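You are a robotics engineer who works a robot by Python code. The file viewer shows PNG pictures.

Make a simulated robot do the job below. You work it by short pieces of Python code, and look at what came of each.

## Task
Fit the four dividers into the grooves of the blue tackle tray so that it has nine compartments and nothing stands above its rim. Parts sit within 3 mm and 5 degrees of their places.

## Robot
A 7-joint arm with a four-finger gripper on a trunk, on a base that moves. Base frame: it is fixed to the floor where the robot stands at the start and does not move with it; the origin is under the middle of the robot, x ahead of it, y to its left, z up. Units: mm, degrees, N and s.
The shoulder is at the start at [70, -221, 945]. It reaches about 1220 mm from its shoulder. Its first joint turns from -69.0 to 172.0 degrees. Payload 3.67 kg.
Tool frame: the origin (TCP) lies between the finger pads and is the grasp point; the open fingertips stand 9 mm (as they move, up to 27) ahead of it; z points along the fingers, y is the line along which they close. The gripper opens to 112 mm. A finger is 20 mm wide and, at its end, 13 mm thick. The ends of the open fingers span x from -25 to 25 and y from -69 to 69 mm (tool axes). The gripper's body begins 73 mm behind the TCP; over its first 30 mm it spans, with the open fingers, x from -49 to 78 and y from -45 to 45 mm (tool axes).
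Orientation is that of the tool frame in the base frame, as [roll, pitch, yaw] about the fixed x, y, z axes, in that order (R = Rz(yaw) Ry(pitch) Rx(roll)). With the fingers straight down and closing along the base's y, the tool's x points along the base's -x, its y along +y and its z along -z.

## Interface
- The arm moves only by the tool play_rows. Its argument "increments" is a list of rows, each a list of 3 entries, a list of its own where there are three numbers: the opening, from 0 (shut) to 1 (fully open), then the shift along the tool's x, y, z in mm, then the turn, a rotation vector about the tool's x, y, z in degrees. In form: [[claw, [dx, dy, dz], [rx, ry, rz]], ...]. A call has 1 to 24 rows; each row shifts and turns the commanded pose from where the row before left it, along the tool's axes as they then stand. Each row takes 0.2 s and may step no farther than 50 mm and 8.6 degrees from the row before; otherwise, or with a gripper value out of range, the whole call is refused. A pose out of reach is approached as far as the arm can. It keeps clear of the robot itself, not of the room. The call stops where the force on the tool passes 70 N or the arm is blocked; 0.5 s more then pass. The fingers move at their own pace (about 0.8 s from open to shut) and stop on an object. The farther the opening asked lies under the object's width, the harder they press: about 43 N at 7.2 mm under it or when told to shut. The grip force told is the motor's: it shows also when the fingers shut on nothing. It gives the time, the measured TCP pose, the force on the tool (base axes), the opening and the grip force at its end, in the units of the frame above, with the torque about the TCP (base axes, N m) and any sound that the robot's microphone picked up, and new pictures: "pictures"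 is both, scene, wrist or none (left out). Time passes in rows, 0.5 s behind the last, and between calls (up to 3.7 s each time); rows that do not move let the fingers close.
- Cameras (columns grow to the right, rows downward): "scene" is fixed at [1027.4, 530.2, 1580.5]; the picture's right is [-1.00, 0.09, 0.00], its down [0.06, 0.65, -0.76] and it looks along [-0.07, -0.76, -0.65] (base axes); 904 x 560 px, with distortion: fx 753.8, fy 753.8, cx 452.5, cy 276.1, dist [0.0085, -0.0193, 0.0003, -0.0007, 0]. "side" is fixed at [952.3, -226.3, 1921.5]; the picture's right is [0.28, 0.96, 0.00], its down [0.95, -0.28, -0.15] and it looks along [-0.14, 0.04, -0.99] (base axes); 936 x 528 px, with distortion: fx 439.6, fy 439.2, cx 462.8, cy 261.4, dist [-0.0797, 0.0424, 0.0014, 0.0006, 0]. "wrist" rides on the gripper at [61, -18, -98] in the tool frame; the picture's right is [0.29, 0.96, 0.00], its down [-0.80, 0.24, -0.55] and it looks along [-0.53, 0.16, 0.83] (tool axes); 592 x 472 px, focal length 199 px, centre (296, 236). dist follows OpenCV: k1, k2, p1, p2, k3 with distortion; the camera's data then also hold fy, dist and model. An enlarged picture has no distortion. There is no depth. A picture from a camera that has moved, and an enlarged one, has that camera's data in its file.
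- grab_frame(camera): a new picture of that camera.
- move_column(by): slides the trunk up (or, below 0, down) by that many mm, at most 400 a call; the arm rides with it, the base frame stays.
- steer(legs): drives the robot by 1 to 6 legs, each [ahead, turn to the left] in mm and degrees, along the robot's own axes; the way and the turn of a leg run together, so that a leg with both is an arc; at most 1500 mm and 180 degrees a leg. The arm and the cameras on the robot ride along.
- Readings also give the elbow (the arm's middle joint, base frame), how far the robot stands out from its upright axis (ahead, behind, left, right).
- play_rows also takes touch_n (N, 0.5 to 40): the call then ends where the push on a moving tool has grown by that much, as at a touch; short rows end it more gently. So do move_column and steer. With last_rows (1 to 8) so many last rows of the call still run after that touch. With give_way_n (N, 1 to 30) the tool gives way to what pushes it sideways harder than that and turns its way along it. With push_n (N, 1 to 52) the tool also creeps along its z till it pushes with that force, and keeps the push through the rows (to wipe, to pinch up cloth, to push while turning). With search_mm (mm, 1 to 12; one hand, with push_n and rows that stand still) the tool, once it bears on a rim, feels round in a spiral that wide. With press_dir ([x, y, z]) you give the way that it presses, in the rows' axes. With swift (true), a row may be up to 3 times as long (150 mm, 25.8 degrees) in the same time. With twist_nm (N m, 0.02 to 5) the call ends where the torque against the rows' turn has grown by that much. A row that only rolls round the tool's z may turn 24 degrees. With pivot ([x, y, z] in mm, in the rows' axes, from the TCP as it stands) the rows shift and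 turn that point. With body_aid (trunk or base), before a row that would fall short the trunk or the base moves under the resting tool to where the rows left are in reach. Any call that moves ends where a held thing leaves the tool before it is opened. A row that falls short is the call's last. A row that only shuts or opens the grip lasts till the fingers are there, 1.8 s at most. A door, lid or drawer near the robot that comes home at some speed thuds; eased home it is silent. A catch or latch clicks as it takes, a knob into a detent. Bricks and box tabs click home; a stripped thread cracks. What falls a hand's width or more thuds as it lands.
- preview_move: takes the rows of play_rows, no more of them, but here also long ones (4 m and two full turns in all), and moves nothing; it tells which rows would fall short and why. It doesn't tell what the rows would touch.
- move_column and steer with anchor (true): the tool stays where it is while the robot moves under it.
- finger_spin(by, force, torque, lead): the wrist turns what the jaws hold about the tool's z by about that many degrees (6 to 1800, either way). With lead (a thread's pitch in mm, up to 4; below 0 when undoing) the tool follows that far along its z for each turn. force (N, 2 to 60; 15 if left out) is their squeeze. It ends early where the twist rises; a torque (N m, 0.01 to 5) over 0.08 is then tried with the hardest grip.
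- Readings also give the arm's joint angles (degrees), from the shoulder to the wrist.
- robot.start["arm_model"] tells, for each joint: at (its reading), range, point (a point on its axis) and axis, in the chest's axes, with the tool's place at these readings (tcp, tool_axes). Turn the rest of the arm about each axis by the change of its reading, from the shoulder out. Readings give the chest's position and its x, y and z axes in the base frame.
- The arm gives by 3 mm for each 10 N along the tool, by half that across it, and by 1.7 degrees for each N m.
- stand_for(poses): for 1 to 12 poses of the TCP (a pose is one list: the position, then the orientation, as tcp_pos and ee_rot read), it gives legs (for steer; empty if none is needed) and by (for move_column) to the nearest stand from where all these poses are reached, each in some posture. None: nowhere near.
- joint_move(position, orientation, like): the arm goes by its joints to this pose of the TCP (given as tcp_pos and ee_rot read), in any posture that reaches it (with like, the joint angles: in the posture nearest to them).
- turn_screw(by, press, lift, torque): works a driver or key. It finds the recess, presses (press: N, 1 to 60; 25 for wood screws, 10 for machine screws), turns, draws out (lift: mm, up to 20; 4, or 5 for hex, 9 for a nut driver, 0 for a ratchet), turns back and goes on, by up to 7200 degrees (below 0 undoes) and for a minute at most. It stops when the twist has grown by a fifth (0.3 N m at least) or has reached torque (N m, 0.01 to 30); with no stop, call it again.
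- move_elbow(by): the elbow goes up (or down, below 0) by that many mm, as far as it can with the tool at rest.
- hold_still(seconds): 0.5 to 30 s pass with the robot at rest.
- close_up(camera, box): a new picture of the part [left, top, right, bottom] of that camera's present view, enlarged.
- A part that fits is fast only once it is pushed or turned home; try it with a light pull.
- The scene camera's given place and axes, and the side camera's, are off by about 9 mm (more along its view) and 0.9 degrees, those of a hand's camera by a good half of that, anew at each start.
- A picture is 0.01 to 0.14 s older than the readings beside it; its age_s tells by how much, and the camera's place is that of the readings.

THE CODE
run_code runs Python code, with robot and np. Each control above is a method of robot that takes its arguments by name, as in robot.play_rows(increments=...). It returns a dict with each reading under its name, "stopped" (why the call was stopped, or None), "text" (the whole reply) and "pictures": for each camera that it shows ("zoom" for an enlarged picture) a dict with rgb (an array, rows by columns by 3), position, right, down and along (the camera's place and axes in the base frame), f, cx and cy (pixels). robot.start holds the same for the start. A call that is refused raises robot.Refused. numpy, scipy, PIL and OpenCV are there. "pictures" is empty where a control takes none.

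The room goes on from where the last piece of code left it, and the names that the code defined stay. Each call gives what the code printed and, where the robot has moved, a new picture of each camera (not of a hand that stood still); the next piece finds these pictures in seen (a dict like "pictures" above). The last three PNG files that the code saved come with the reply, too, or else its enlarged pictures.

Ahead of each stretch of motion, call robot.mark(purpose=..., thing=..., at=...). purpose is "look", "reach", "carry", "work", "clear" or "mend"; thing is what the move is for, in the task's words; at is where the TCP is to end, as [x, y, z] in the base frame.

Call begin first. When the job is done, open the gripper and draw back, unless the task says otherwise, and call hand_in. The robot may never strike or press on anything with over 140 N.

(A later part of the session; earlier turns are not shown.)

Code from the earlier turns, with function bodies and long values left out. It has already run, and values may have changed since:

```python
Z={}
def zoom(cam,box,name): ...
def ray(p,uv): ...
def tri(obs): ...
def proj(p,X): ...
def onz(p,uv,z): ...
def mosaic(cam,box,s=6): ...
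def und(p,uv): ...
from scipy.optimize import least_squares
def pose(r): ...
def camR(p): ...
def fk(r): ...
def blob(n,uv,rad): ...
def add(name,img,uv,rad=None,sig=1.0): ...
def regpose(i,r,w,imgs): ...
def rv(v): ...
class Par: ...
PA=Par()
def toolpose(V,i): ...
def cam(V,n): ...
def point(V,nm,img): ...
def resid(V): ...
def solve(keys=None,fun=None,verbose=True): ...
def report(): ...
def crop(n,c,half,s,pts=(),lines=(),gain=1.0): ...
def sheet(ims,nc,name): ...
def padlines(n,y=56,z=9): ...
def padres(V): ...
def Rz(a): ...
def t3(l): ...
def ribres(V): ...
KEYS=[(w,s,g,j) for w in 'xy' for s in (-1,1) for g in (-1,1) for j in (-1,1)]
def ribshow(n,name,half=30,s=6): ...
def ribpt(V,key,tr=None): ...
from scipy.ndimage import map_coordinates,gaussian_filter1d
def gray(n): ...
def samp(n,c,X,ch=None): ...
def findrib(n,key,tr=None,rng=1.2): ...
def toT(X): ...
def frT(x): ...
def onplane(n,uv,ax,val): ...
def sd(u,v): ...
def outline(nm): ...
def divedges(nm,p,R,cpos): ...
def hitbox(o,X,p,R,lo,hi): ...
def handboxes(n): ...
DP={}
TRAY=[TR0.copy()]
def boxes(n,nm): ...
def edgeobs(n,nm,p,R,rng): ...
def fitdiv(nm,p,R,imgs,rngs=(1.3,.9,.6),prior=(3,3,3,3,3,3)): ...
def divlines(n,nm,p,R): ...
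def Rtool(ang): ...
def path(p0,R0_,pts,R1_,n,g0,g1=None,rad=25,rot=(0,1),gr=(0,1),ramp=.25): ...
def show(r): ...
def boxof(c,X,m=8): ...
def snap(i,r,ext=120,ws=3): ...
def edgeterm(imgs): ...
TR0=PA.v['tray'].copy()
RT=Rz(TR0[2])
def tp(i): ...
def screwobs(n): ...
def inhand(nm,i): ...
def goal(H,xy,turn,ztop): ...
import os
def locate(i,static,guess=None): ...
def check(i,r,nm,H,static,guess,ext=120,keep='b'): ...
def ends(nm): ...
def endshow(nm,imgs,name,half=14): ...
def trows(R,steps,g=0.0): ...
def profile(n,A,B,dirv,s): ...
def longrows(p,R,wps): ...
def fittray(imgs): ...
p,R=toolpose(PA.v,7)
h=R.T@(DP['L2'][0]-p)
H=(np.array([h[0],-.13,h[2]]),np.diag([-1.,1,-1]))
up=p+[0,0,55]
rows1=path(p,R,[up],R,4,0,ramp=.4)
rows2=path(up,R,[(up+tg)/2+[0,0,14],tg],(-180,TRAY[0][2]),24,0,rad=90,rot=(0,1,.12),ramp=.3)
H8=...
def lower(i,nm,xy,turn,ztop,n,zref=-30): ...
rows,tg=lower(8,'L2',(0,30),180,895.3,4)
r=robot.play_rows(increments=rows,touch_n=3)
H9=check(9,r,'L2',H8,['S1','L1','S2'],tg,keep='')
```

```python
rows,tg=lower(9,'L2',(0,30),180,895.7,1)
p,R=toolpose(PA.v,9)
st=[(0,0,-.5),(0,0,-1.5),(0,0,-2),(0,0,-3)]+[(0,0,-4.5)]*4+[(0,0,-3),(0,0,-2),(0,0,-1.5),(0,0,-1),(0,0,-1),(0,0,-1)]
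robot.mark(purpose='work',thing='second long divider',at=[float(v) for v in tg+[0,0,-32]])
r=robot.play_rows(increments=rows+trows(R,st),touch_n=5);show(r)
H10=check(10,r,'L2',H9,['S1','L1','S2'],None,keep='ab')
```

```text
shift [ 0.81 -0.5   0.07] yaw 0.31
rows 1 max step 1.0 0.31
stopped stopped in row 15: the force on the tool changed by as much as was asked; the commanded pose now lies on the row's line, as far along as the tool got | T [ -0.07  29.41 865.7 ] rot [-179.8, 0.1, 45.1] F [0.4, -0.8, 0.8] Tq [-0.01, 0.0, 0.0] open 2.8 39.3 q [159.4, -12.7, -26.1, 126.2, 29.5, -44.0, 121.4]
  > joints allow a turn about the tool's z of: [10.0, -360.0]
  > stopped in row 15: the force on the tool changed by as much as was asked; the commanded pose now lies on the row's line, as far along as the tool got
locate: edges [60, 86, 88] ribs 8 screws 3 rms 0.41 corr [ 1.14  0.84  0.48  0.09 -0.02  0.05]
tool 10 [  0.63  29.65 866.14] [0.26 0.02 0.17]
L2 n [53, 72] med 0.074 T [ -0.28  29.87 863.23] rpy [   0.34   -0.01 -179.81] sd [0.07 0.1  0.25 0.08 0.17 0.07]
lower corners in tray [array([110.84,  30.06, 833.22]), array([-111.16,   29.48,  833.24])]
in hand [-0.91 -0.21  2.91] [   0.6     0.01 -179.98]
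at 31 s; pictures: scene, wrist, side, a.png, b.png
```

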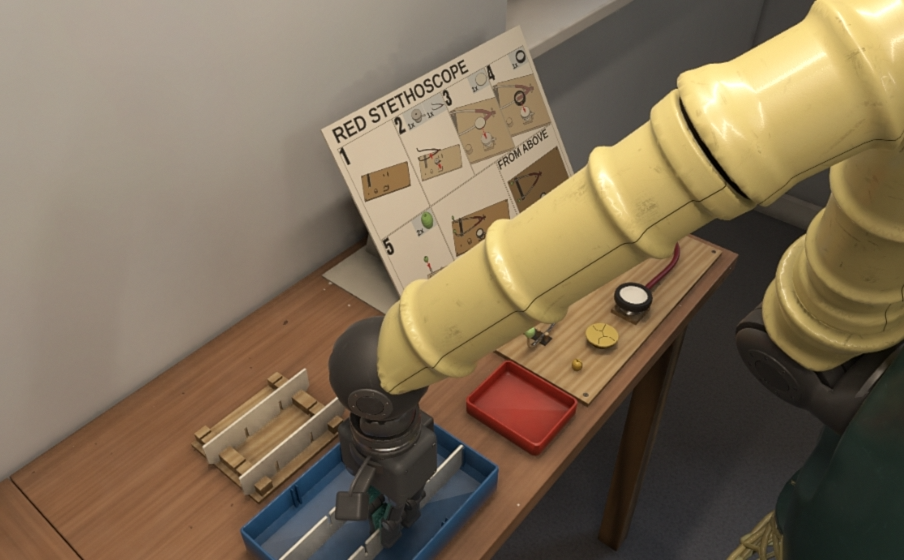

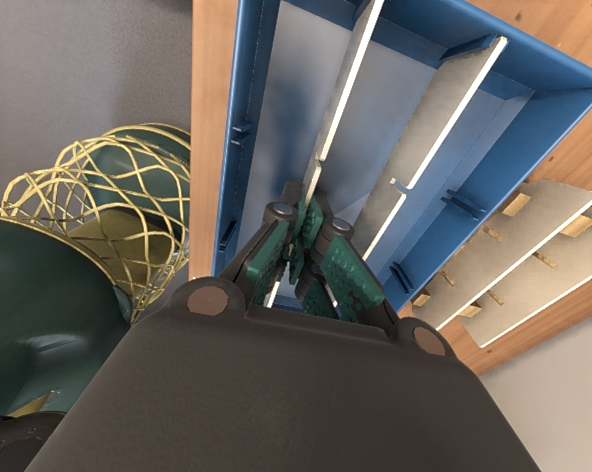

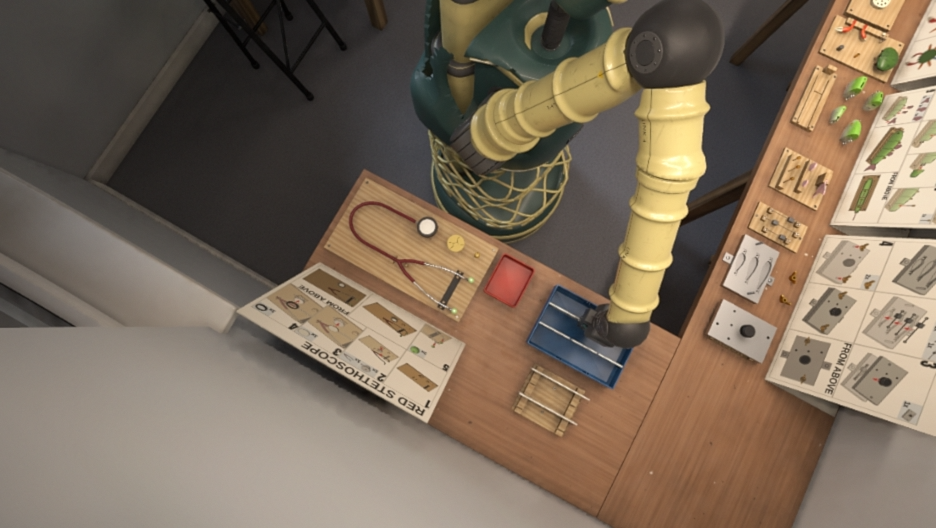

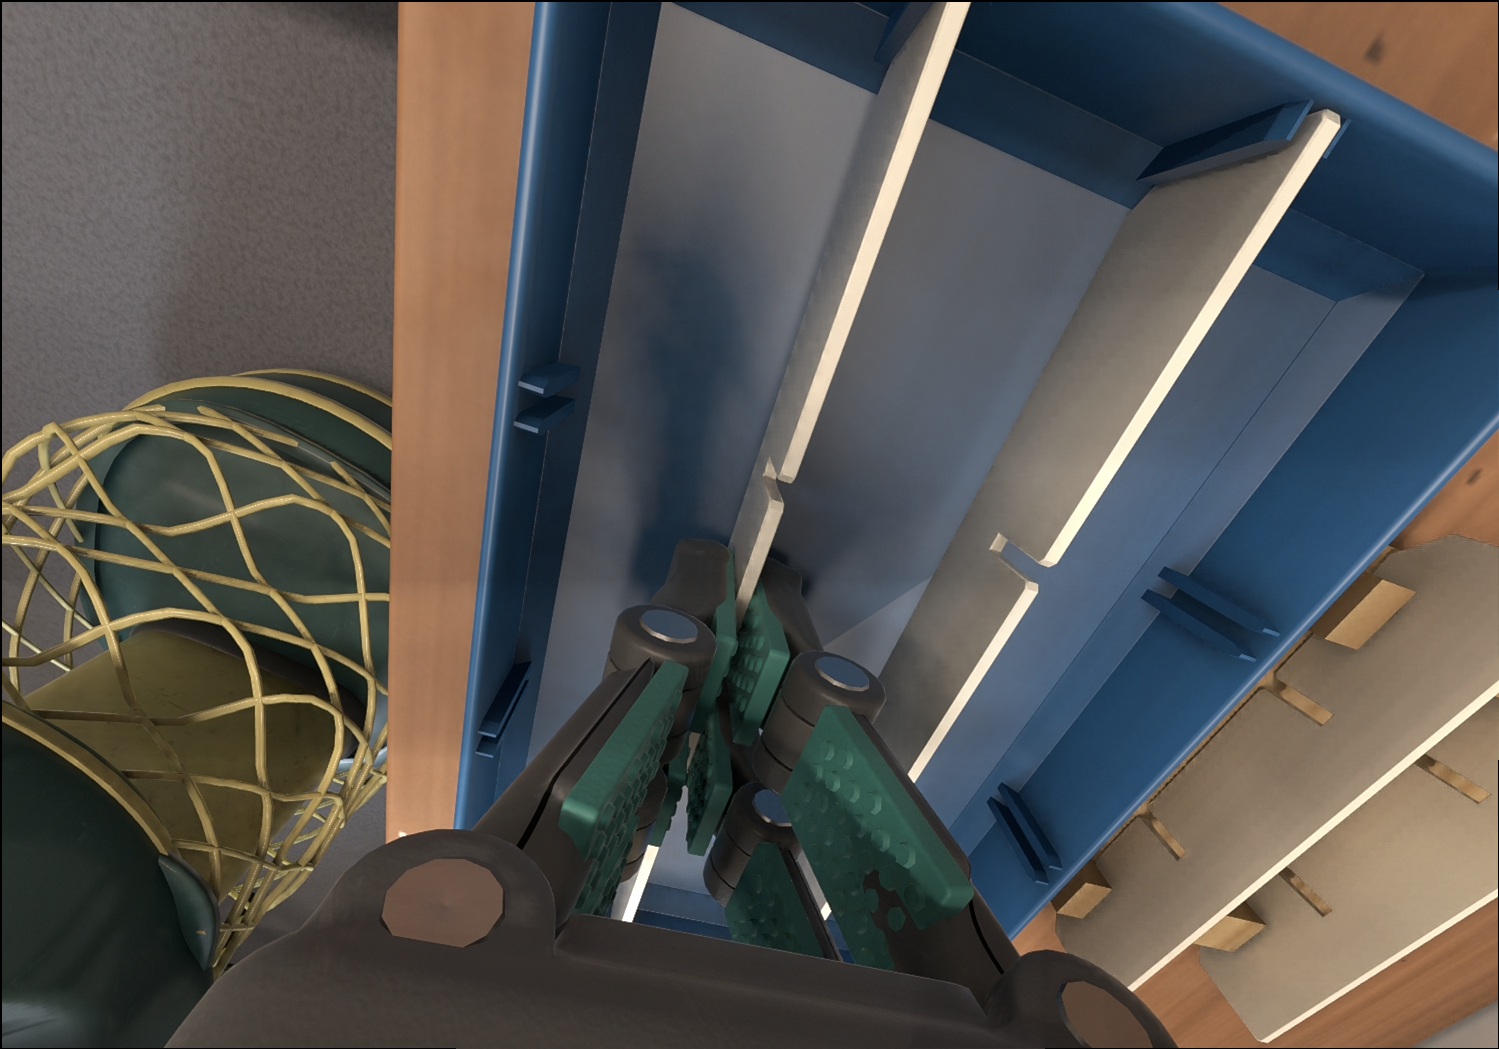

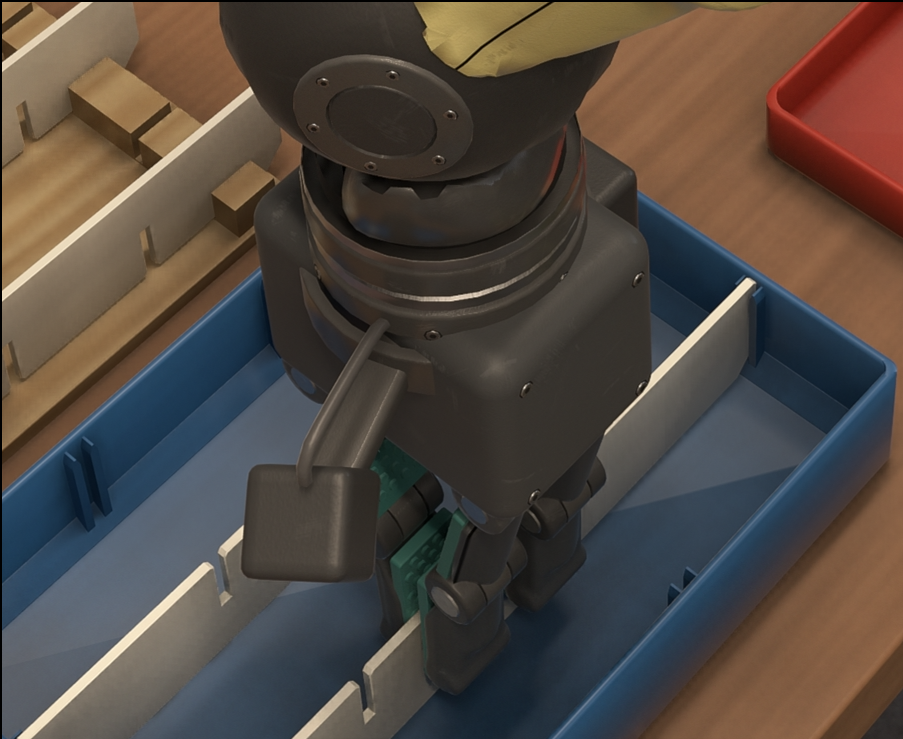

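```python
p,R=toolpose(PA.v,10)
robot.mark(purpose='clear',thing='second long divider',at=[float(v) for v in p])
r=robot.play_rows(increments=[[0.16,[0,0,0],[0,0,0]]]);show(r)
if r['opening']>15 and not r['stopped']:
    tg=frT([-22.1,-126.88,871])
    rows=path(p,R,[np.r_[p[:2],915],np.r_[tg[:2],915],tg],Rtool(TR0[2]),13,0.16,rad=22,ramp=.3,rot=(.25,.6))
    robot.mark(purpose='reach',thing='first short divider',at=[float(v) for v in tg])
    r=robot.play_rows(increments=rows);show(r)
    snap(11,r);p,R=locate(11,['S1','S2'],tg);os.remove('c.png');os.remove('a.png')
    Z['S11t']=mosaic('scene',[235,390,505,560],5);Z['S11t']['pi']=11;TRAY[0]=fittray(['S11t','W11'])
    for nm in ['L1','L2']: DP[nm][0][2]=863.7;DP[nm]=fitdiv(nm,*DP[nm],['S11t','W11'])
```

```text
stopped None | T [  1.91  30.68 866.  ] rot [-179.8, 0.1, 45.1] F [-0.3, 0.9, -0.8] Tq [0.0, 0.01, -0.01] open 18.1 0.2 q [159.3, -12.7, -26.0, 126.2, 29.5, -44.0, 121.5]
  > mean force: [0.19, -0.07, 0.75]
  > joints allow a turn about the tool's z of: [10.0, -360.0]
rows 13 max step 25.8 0.1
stopped None | T [ -19.99 -127.21  869.3 ] rot [179.8, 0.1, 45.1] F [-0.5, 0.6, -1.2] Tq [-0.02, 0.0, 0.01] open 18.1 0.1 q [154.2, -0.9, -37.3, 115.6, 22.2, -46.0, 115.0]
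  > joints allow a turn about the tool's z of: [80.0, -330.0]
locate: edges [95, 83] ribs 1 screws 4 rms 0.33 corr [ 0.39 -0.13  0.77  0.02  0.    0.03]
tool 11 [ -20.83 -127.16  871.19] [-0.13  0.08  0.11]
tray 2 shift [-0.14 -0.39] -0.138 rms 0.02
L1 n [183, 143] med 0.078 T [  0.2  -22.16 863.66] rpy [0.09 0.06 0.09] sd [0.02 0.02 0.02 0.04 0.02 0.01]
L2 n [137, 31] med 0.072 T [  0.19  30.08 863.81] rpy [   0.26   -0.07 -179.88] sd [0.05 0.03 0.05 0.06 0.05 0.02]
at 34 s; pictures: scene, wrist, side, b.png
```

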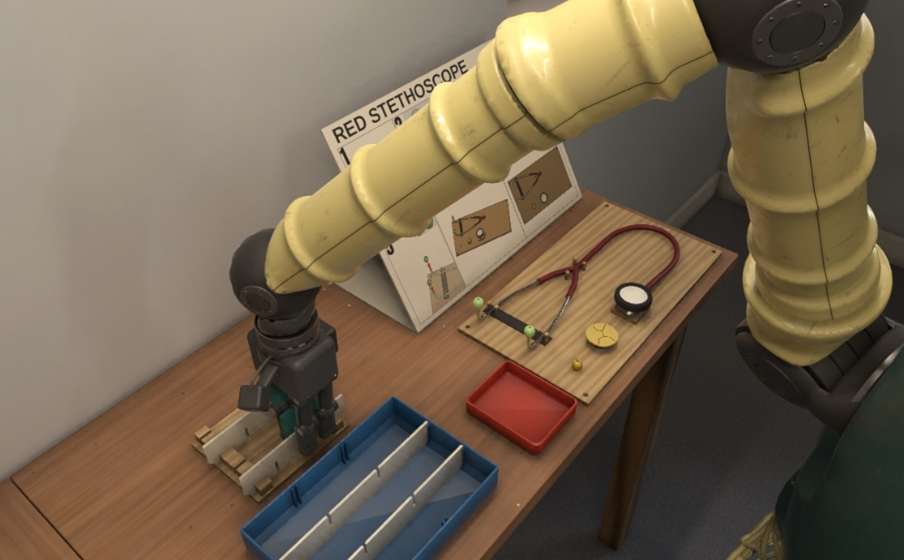

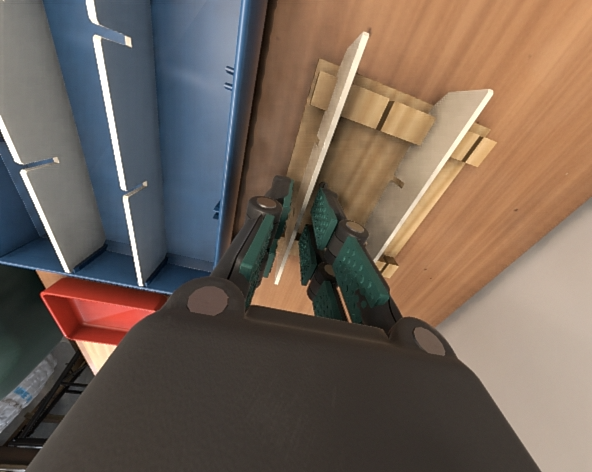

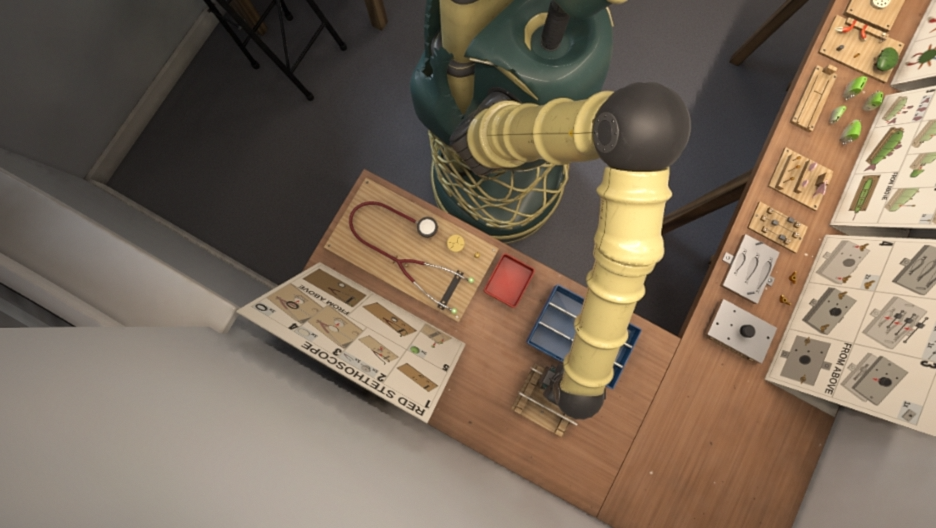

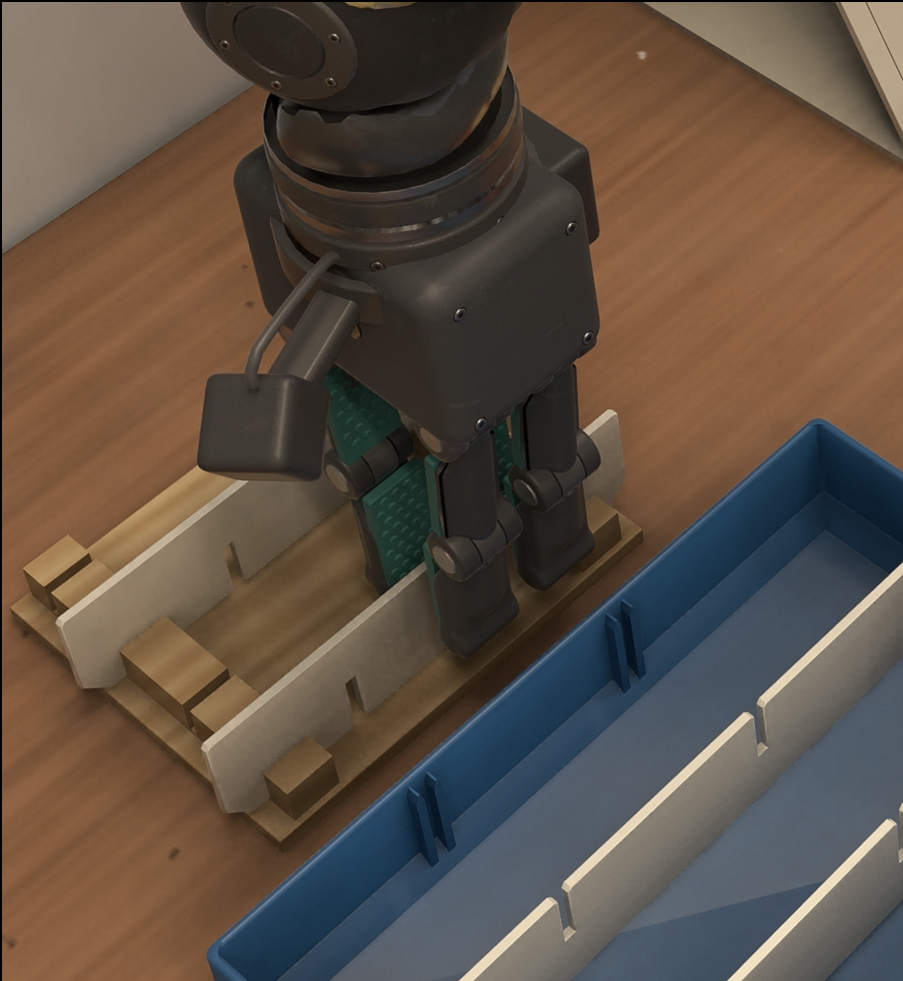

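```python
def trayedges(n,t,rng):
    c=cam(PA.v,n);o=np.array([t[0],t[1],0]);R=Rz(t[2]);L=[];N=[]
    for s in (1,-1):
        for y in np.arange(-66,67,3.): L.append((s*105.1,y,825.75));N.append((1,0,0))
        for x in np.arange(-100,101,4.): L.append((x,s*70.1,825.75));N.append((0,1,0))
    L=np.array(L);N=np.array(N,float);X=L@R.T+o;ok=(X-c['position'])@c['along']>20
    for b in boxes(n,None):
        for d in (-2,0,2): ok&=~hitbox(c['position'],X+d*N@R.T,*b)
    q=proj(c,X);h,w=Z[n]['rgb'].shape[:2];ok&=(q[:,0]>25)&(q[:,0]<w-25)&(q[:,1]>25)&(q[:,1]<h-25)
    L,N,X=L[ok],N[ok]@R.T,X[ok];s=np.arange(-rng-.8,rng+.8,.04)
    if not len(L): return L,N,X
    G=np.sqrt(sum(gaussian_filter1d(samp(n,c,X[:,None]+s[None,:,None]*N[:,None],ch),6,axis=1,order=1)**2 for ch in range(3)))*(abs(s)<=rng)
    return L,N,X+s[G.argmax(1)][:,None]*N
def fittray2(imgs):
    t=TRAY[0].copy()
    for rng in (1.5,.7):
        L,N,X=[np.concatenate(a) for a in zip(*[trayedges(n,t,rng) for n in imgs])]
        s=least_squares(lambda x:((L@Rz(t[2]+x[2]).T+[t[0]+x[0],t[1]+x[1],0]-X)*N).sum(1)/.1,np.zeros(3),loss='soft_l1');t=t+s.x
    print('tray',len(L),'shift',toT([t[0],t[1],0])[:2],round(t[2]-TR0[2],3),'med',round(float(np.median(abs(s.fun)))*.1,2));return t
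ref=fittray2(['S0']);TRAY[0]=TR0+fittray2(['S11t'])-ref;print(TRAY[0]-TR0)
p,R=toolpose(PA.v,11)
r=robot.play_rows(increments=trows(R,[(-1.2,.25,0)],0.16)+[[0.0,[0,0,0],[0,0,0]]]);show(r)
p=p+RT@np.array([-1.2,.25,0]);H=(R.T@(DP['S2'][0]-p),R.T@DP['S2'][1])
H12=check(12,r,'S2',H,['S1','L1','L2'],p,ext=100,keep='')
p,R=toolpose(PA.v,12);H=(H12[0],np.diag([1.,-1,-1]))
tg,Rg=goal(H,(-28,0),90,909)
rows=path(p,R,[np.r_[p[:2],945],np.r_[tg[:2],945],tg],(90,TRAY[0][2]+90),20,0,rad=24,rot=(.33,.97,.15),ramp=.15)
pv=robot.preview_move(increments=rows)['text'];print(pv)
q=p.copy();Rq=R.copy();lg=[]
for g,d,w in rows: q=q+Rq@d;Rq=Rq@rv(w);lg.append(np.r_[toT(q),np.degrees(np.arctan2(Rq[1,0],Rq[0,0]))])
print(np.round(lg,1))
```

```text
tray 78 shift [ 0.04 -0.06] -0.017 med 0.02
tray 78 shift [ 0.11 -0.08] 0.05 med 0.02
[0.06 0.03 0.07]
stopped None | T [ -24.02 -126.71  869.5 ] rot [179.8, 0.1, 45.0] F [0.4, -0.4, 0.7] Tq [-0.03, -0.01, -0.06] open 2.7 39.6 q [154.3, -0.9, -37.4, 115.8, 22.2, -45.8, 115.0]
  > joints allow a turn about the tool's z of: [80.0, -330.0]
locate: edges [95, 143, 29] ribs 1 screws 4 rms 0.29 corr [0.89 0.59 0.88 0.03 0.01 0.  ]
tool 12 [ -22.84 -126.68  870.8 ] [-0.15  0.07  0.03]
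S2 n [108, 82] med 0.055 T [  -0.11 -126.4   864.71] rpy [-0.86  0.01  0.05] sd [0.07 0.04 0.09 0.06 0.11 0.04]
lower corners in tray [array([ -76.33, -126.81,  834.72]), array([  75.67, -126.85,  834.7 ])]
in hand [22.74 -0.29  6.07] [-0.71 -0.06  0.03]
rows 20 max step 11.3 8.28
every row is in reach
[[ -22.8 -126.7  872.7   45. ]
 [ -22.8 -126.7  878.3   45. ]
 [ -22.8 -126.7  887.7   45. ]
 [ -22.8 -126.7  898.9   45. ]
 [ -22.8 -126.7  910.2   45. ]
 [ -22.8 -126.7  921.4   45. ]
 [ -22.9 -124.8  932.5   45.4]
 [ -23.2 -118.   941.2   49.3]
 [ -23.7 -107.4  944.7   57. ]
 [ -24.2  -96.2  945.    65.2]
 [ -24.8  -85.   945.    73.5]
 [ -25.3  -73.7  945.    81.8]
 [ -25.8  -62.5  945.    90.1]
 [ -26.3  -51.2  945.    98.3]
 [ -26.8  -40.   944.6  106.6]
 [ -27.3  -29.5  941.   114.9]
 [ -27.6  -23.3  931.9  123.2]
 [ -27.6  -22.8  922.6  130.9]
 [ -27.6  -22.8  916.9  134.7]
 [ -27.6  -22.8  915.1  135.1]]
at 35 s; pictures: scene, wrist, side, 238_zoom.png, 239_zoom.png, 240_zoom.png
```

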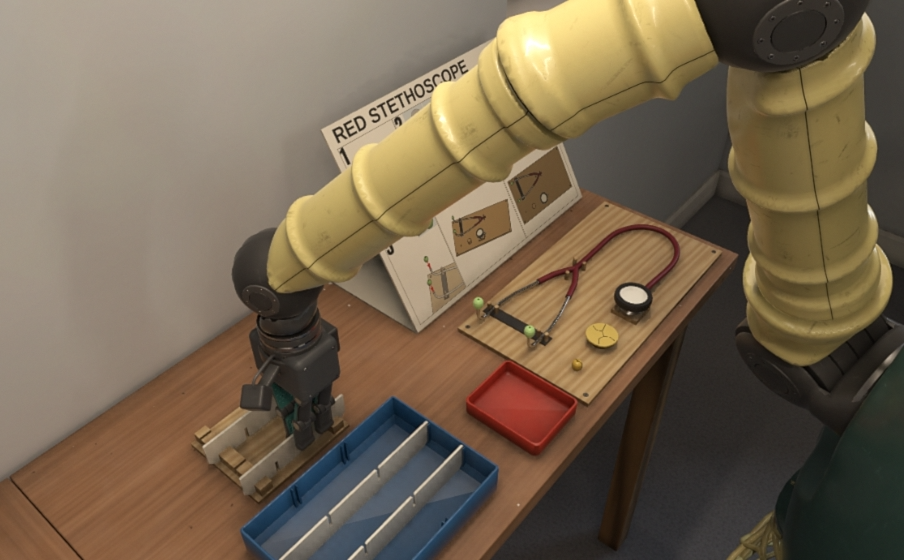

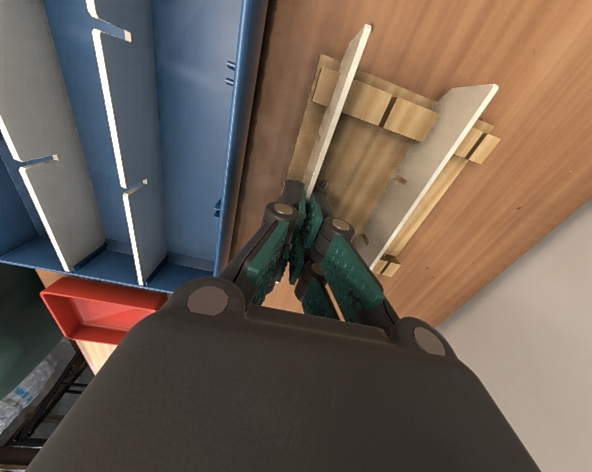

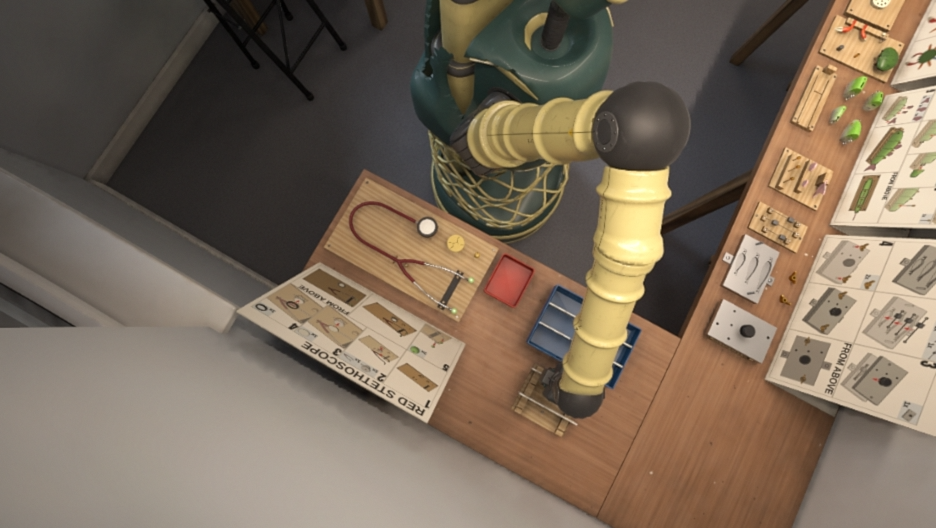

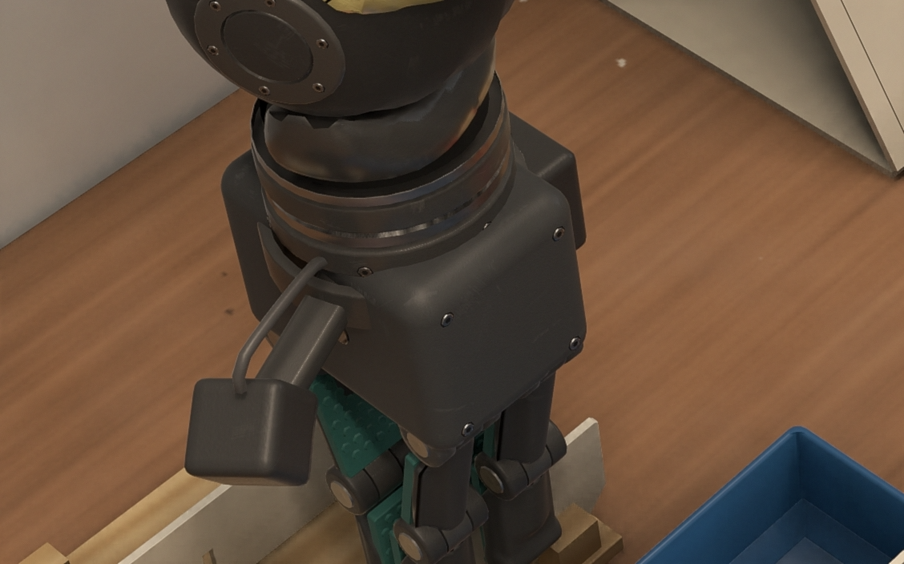

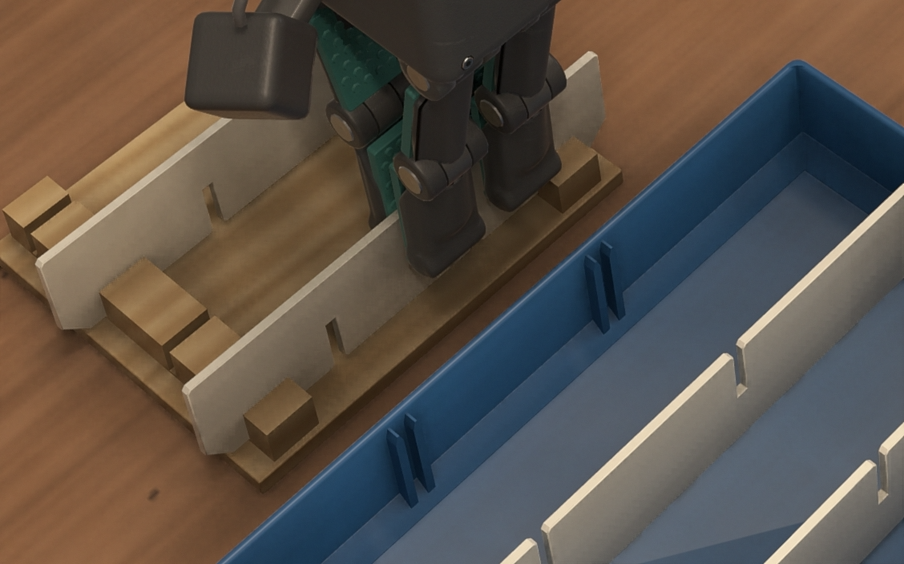

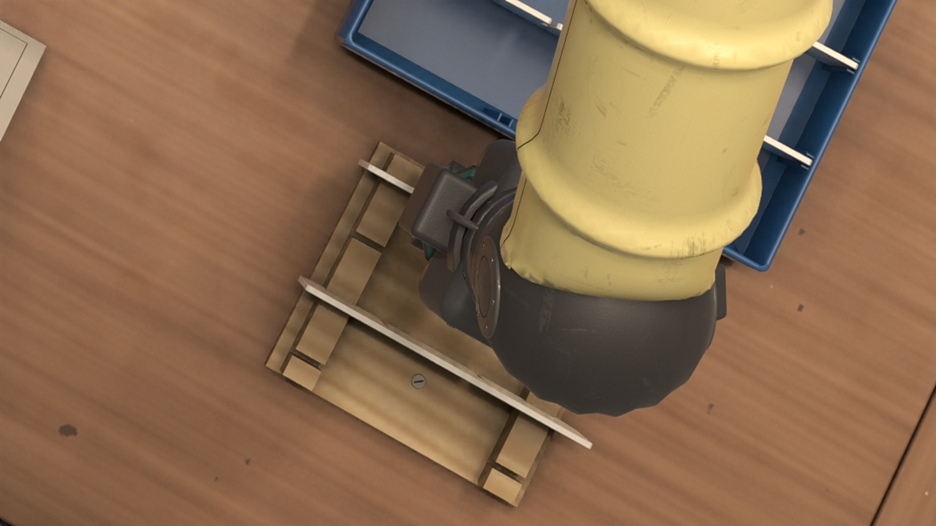

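```python
robot.mark(purpose='carry',thing='first short divider',at=[float(v) for v in tg])
r=robot.play_rows(increments=rows);show(r)
H13=check(13,r,'S2',H12,['S1','L1','L2'],tg,ext=105,keep='ab')
```

```text
stopped None | T [-29.15 -22.27 913.9 ] rot [-180.0, -0.1, 135.0] F [-1.4, -0.3, 0.2] Tq [-0.01, -0.02, -0.02] open 2.7 39.0 q [169.4, 3.6, -22.1, 123.6, 1.1, -45.3, 52.1]
  > joints allow a turn about the tool's z of: [80.0, -220.0]
locate: edges [116, 162] ribs 9 screws 3 rms 0.34 corr [ 0.38  1.37  0.38  0.05  0.02 -0.04]
tool 13 [-27.68 -21.72 915.23] [ 0.04 -0.13 89.93]
S2 n [99, 82] med 0.083 T [-27.77   1.1  909.44] rpy [ 0.02 -0.15 89.95] sd [0.06 0.04 0.1  0.05 0.12 0.04]
lower corners in tray [array([-28.01, -74.77, 879.24]), array([-27.7 ,  77.23, 879.64])]
in hand [22.81 -0.12  5.84] [-0.02 -0.02  0.03]
at 40 s; pictures: scene, wrist, side, a.png, b.png
```

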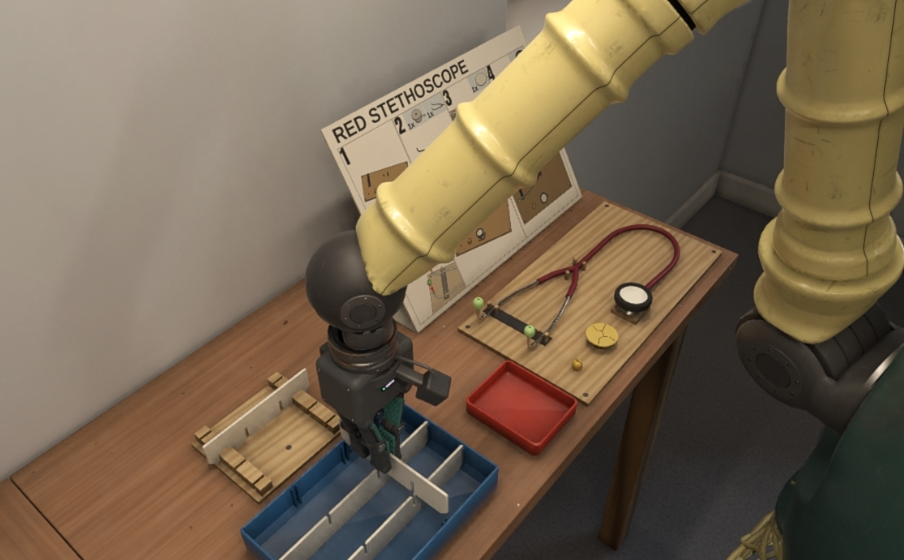

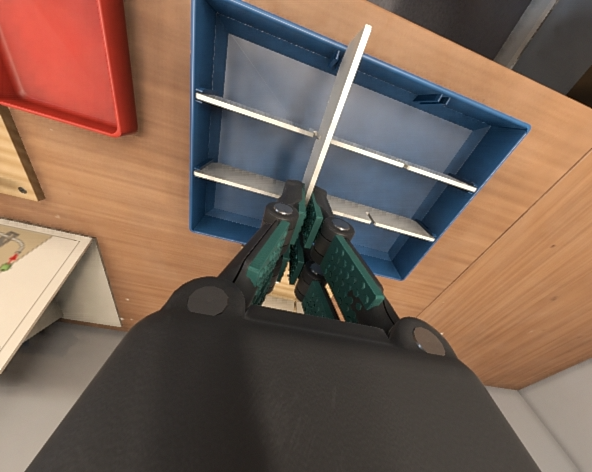

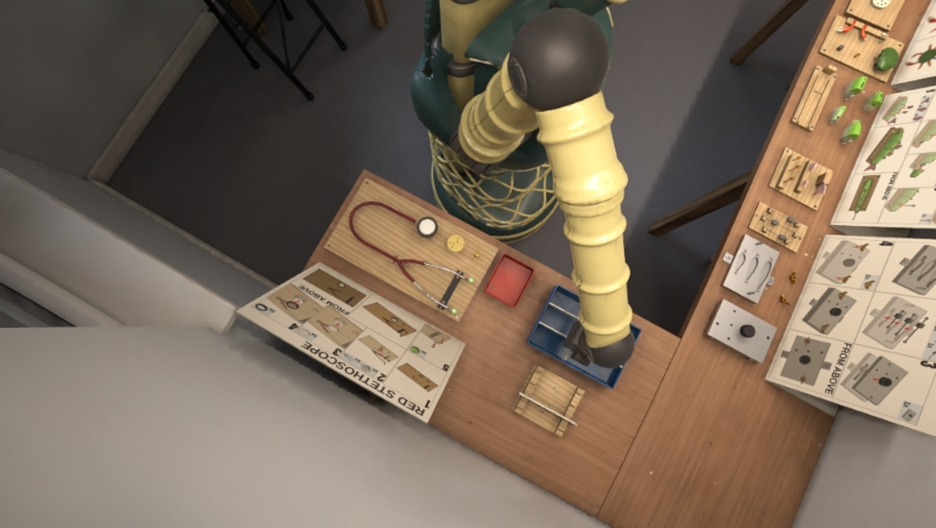

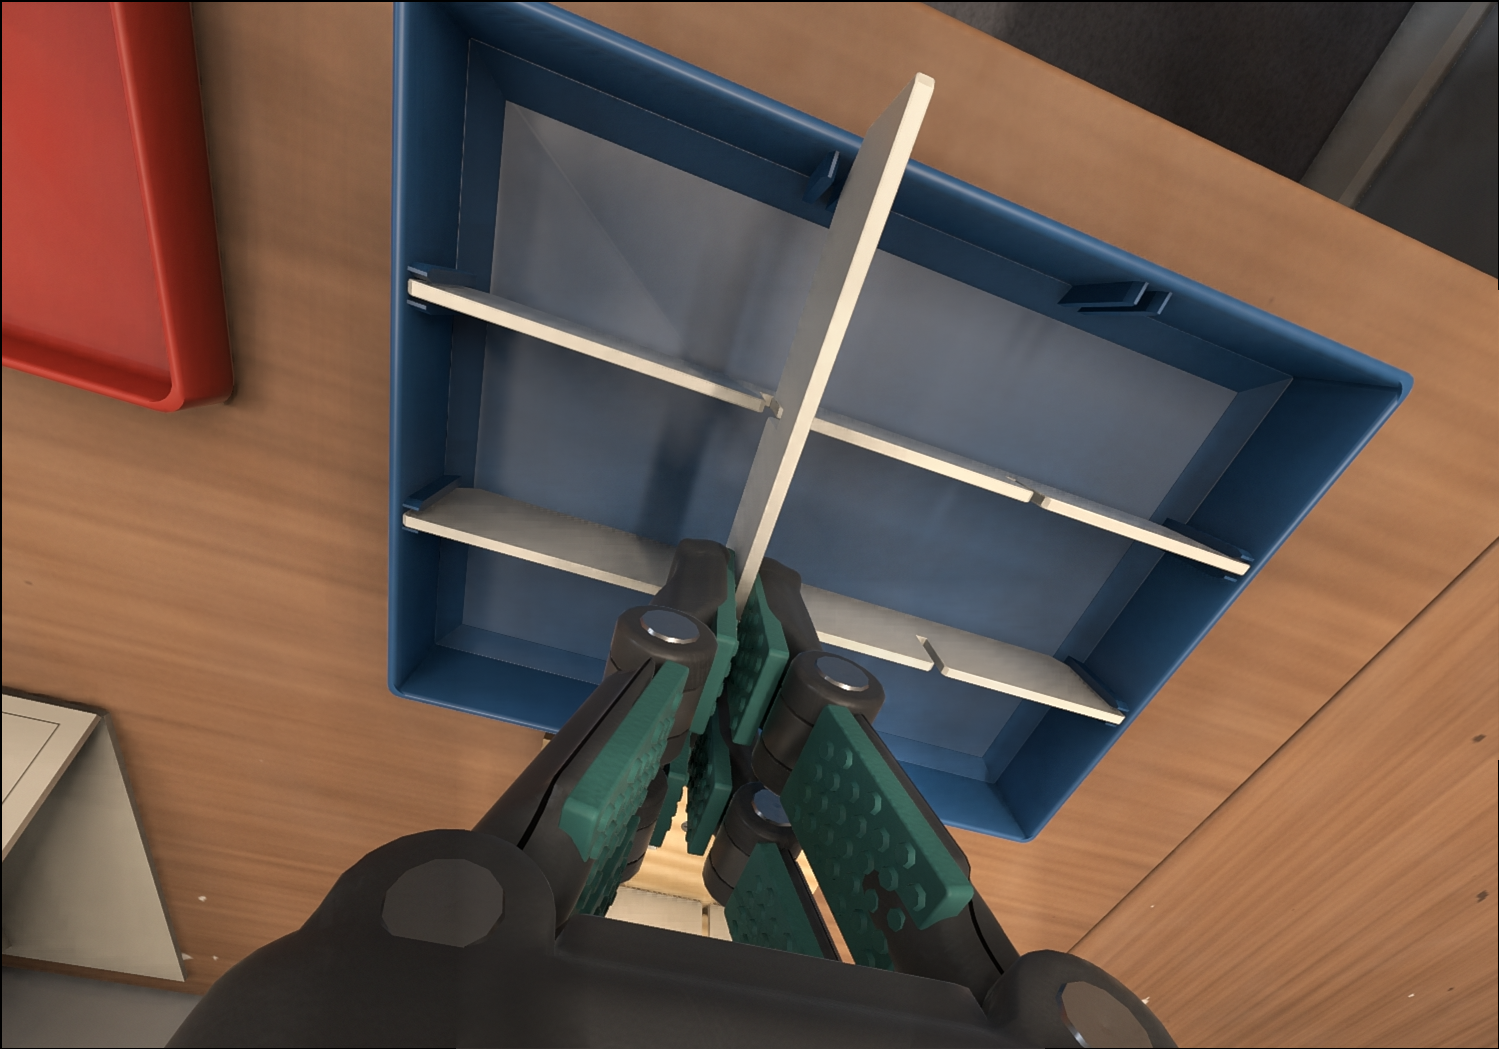

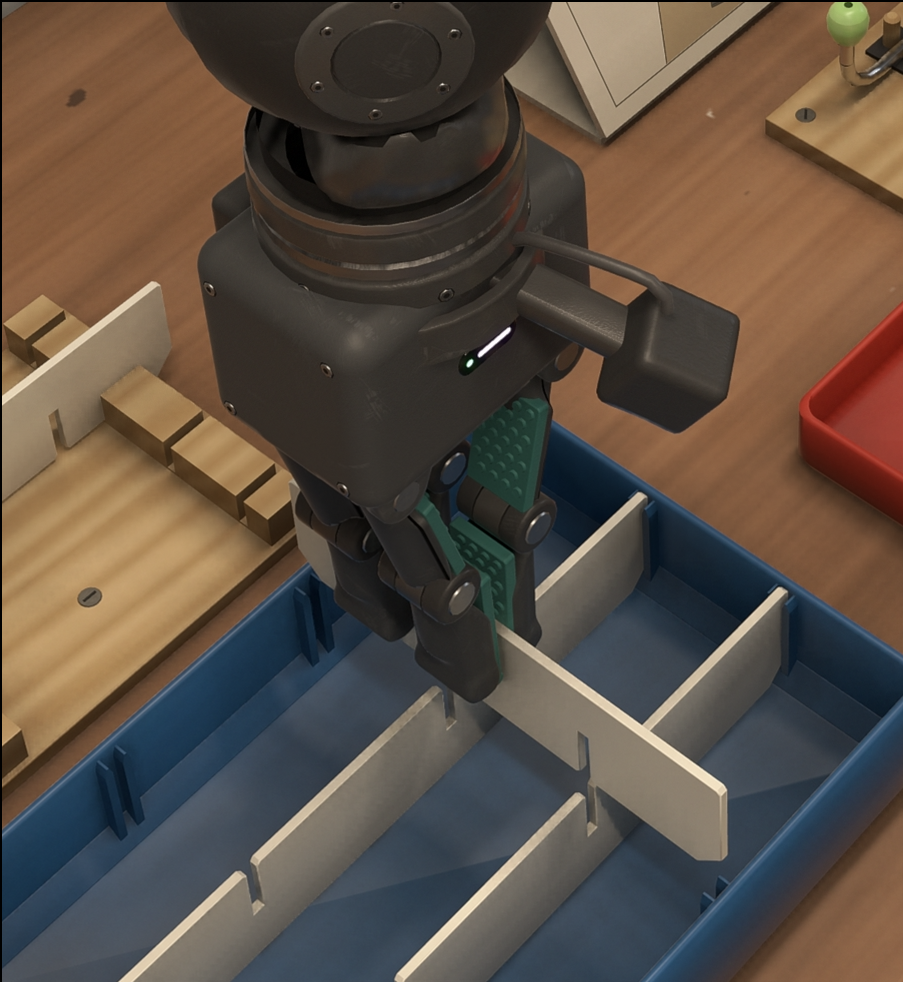

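```python
rows,tg=lower(13,'S2',(-27.9,0.25),90,903.0,2,zref=-38)
robot.mark(purpose='carry',thing='first short divider',at=[float(v) for v in tg])
r=robot.play_rows(increments=rows,touch_n=3);show(r)
H14=check(14,r,'S2',H13,['S1','L1','L2'],tg,ext=105,keep='');endshow('S2',['S14','W14'],'a.png')
```

```text
shift [ 0.   -1.   -6.44] yaw 0.12
rows 2 max step 3.3 0.06
stopped None | T [-26.74 -23.97 908.3 ] rot [-180.0, 0.1, 134.8] F [0.1, -0.2, 0.0] Tq [-0.01, 0.04, -0.02] open 2.7 38.8 q [168.8, 3.8, -22.1, 123.7, 1.1, -44.5, 52.0]
  > joints allow a turn about the tool's z of: [80.0, -220.0]
locate: edges [119, 166] ribs 9 screws 3 rms 0.36 corr [-0.33  0.51  0.69  0.03  0.08  0.05]
tool 14 [-26.78 -22.97 908.83] [ 0.05 -0.09 89.86]
S2 n [100, 85] med 0.068 T [-26.84  -0.23 903.01] rpy [ 0.01 -0.16 89.9 ] sd [0.05 0.04 0.1  0.05 0.12 0.04]
lower corners in tray [array([-27.13, -76.09, 872.8 ]), array([-26.7 ,  75.9 , 873.22])]
in hand [22.73 -0.11  5.85] [-0.04 -0.07  0.04]
at 40 s; pictures: scene, wrist, side, a.png
```

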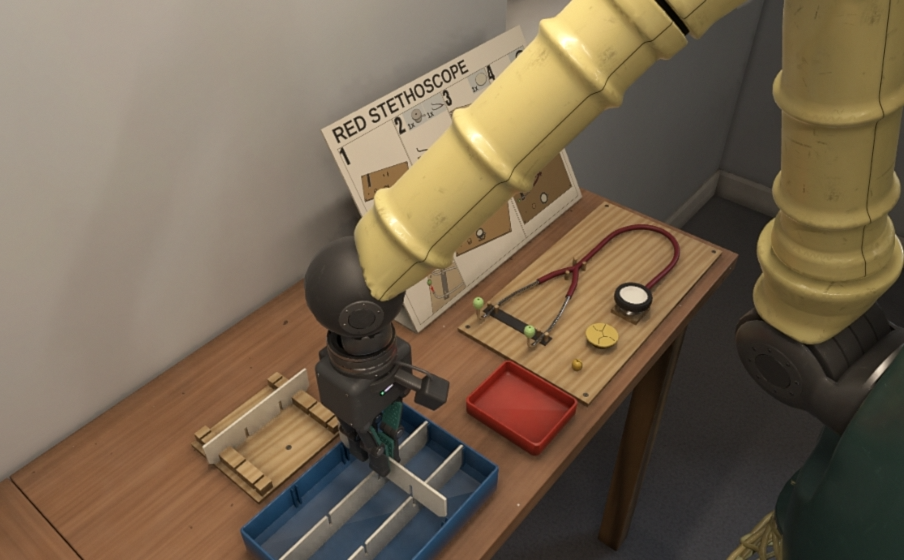

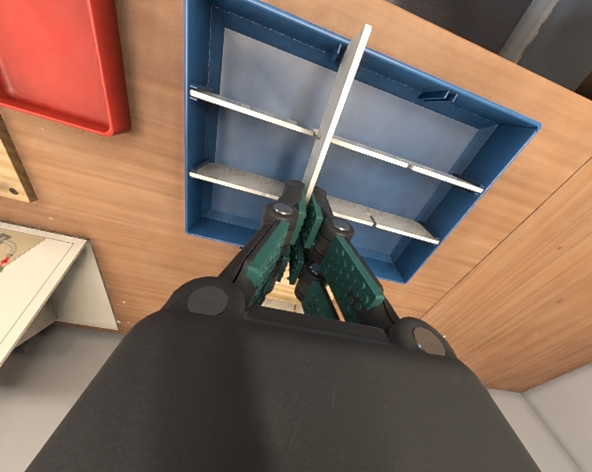

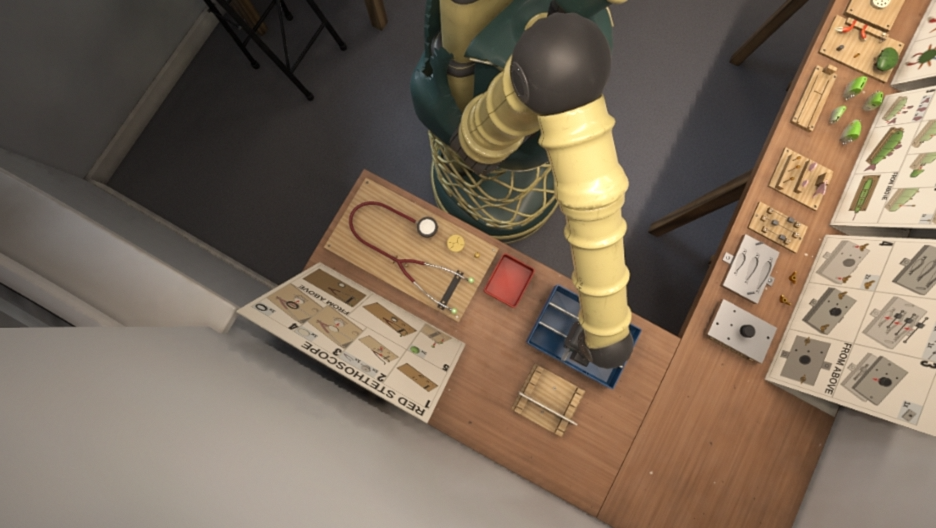

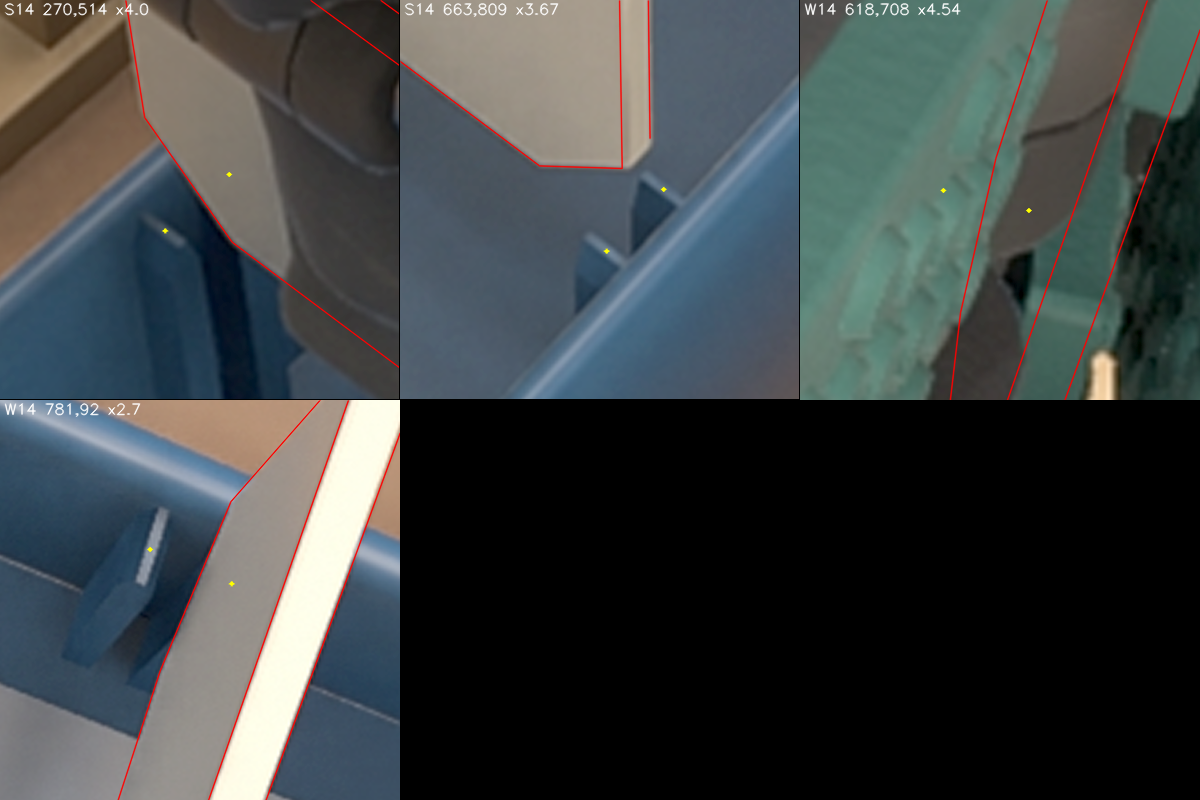

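```python
rows,tg=lower(14,'S2',(-27.85,-0.05),90,902.8,1,zref=-38)
p,R=toolpose(PA.v,14)
st=[(0,0,-1),(0,0,-2),(0,0,-2.5),(0,0,-2.5),(0,0,-2.5),(0,0,-3.5)]+[(0,0,-4.5)]*4+[(0,0,-3),(0,0,-2),(0,0,-1.5),(0,0,-1),(0,0,-1),(0,0,-1)]
robot.mark(purpose='work',thing='first short divider',at=[float(v) for v in tg+[0,0,-39]])
r=robot.play_rows(increments=rows+trows(R,st),touch_n=5);show(r)
H15=check(15,r,'S2',H14,['S1','L1','L2'],None,ext=105,keep='ab')
```

```text
shift [-0.87  0.02 -0.21] yaw 0.16
rows 1 max step 0.9 0.16
stopped stopped in row 17: the force on the tool changed by as much as was asked; the commanded pose now lies on the row's line, as far along as the tool got | T [-27.59 -24.39 868.5 ] rot [180.0, 0.0, 135.4] F [0.8, 0.3, 0.4] Tq [-0.03, -0.05, -0.05] open 2.7 38.7 q [165.8, 5.0, -22.0, 125.4, 1.2, -39.5, 51.3]
  > joints allow a turn about the tool's z of: [90.0, -240.0]
  > stopped in row 17: the force on the tool changed by as much as was asked; the commanded pose now lies on the row's line, as far along as the tool got
locate: edges [113, 161] ribs 9 screws 4 rms 0.51 corr [-0.26  0.38  0.98  0.03 -0.02 -0.27]
tool 15 [-28.09 -23.33 869.83] [ 0.  -0.  90.1]
S2 n [55, 61] med 0.076 T [-28.25  -1.25 863.83] rpy [-0.03 -0.61 90.13] sd [0.54 0.05 0.13 0.06 0.17 0.05]
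lower corners in tray [array([-28.22, -76.88, 833.03]), array([-28.39,  75.11, 834.64])]
in hand [22.07 -0.12  6.  ] [-0.03 -0.6   0.03]
at 45 s; pictures: scene, wrist, side, a.png, b.png
```

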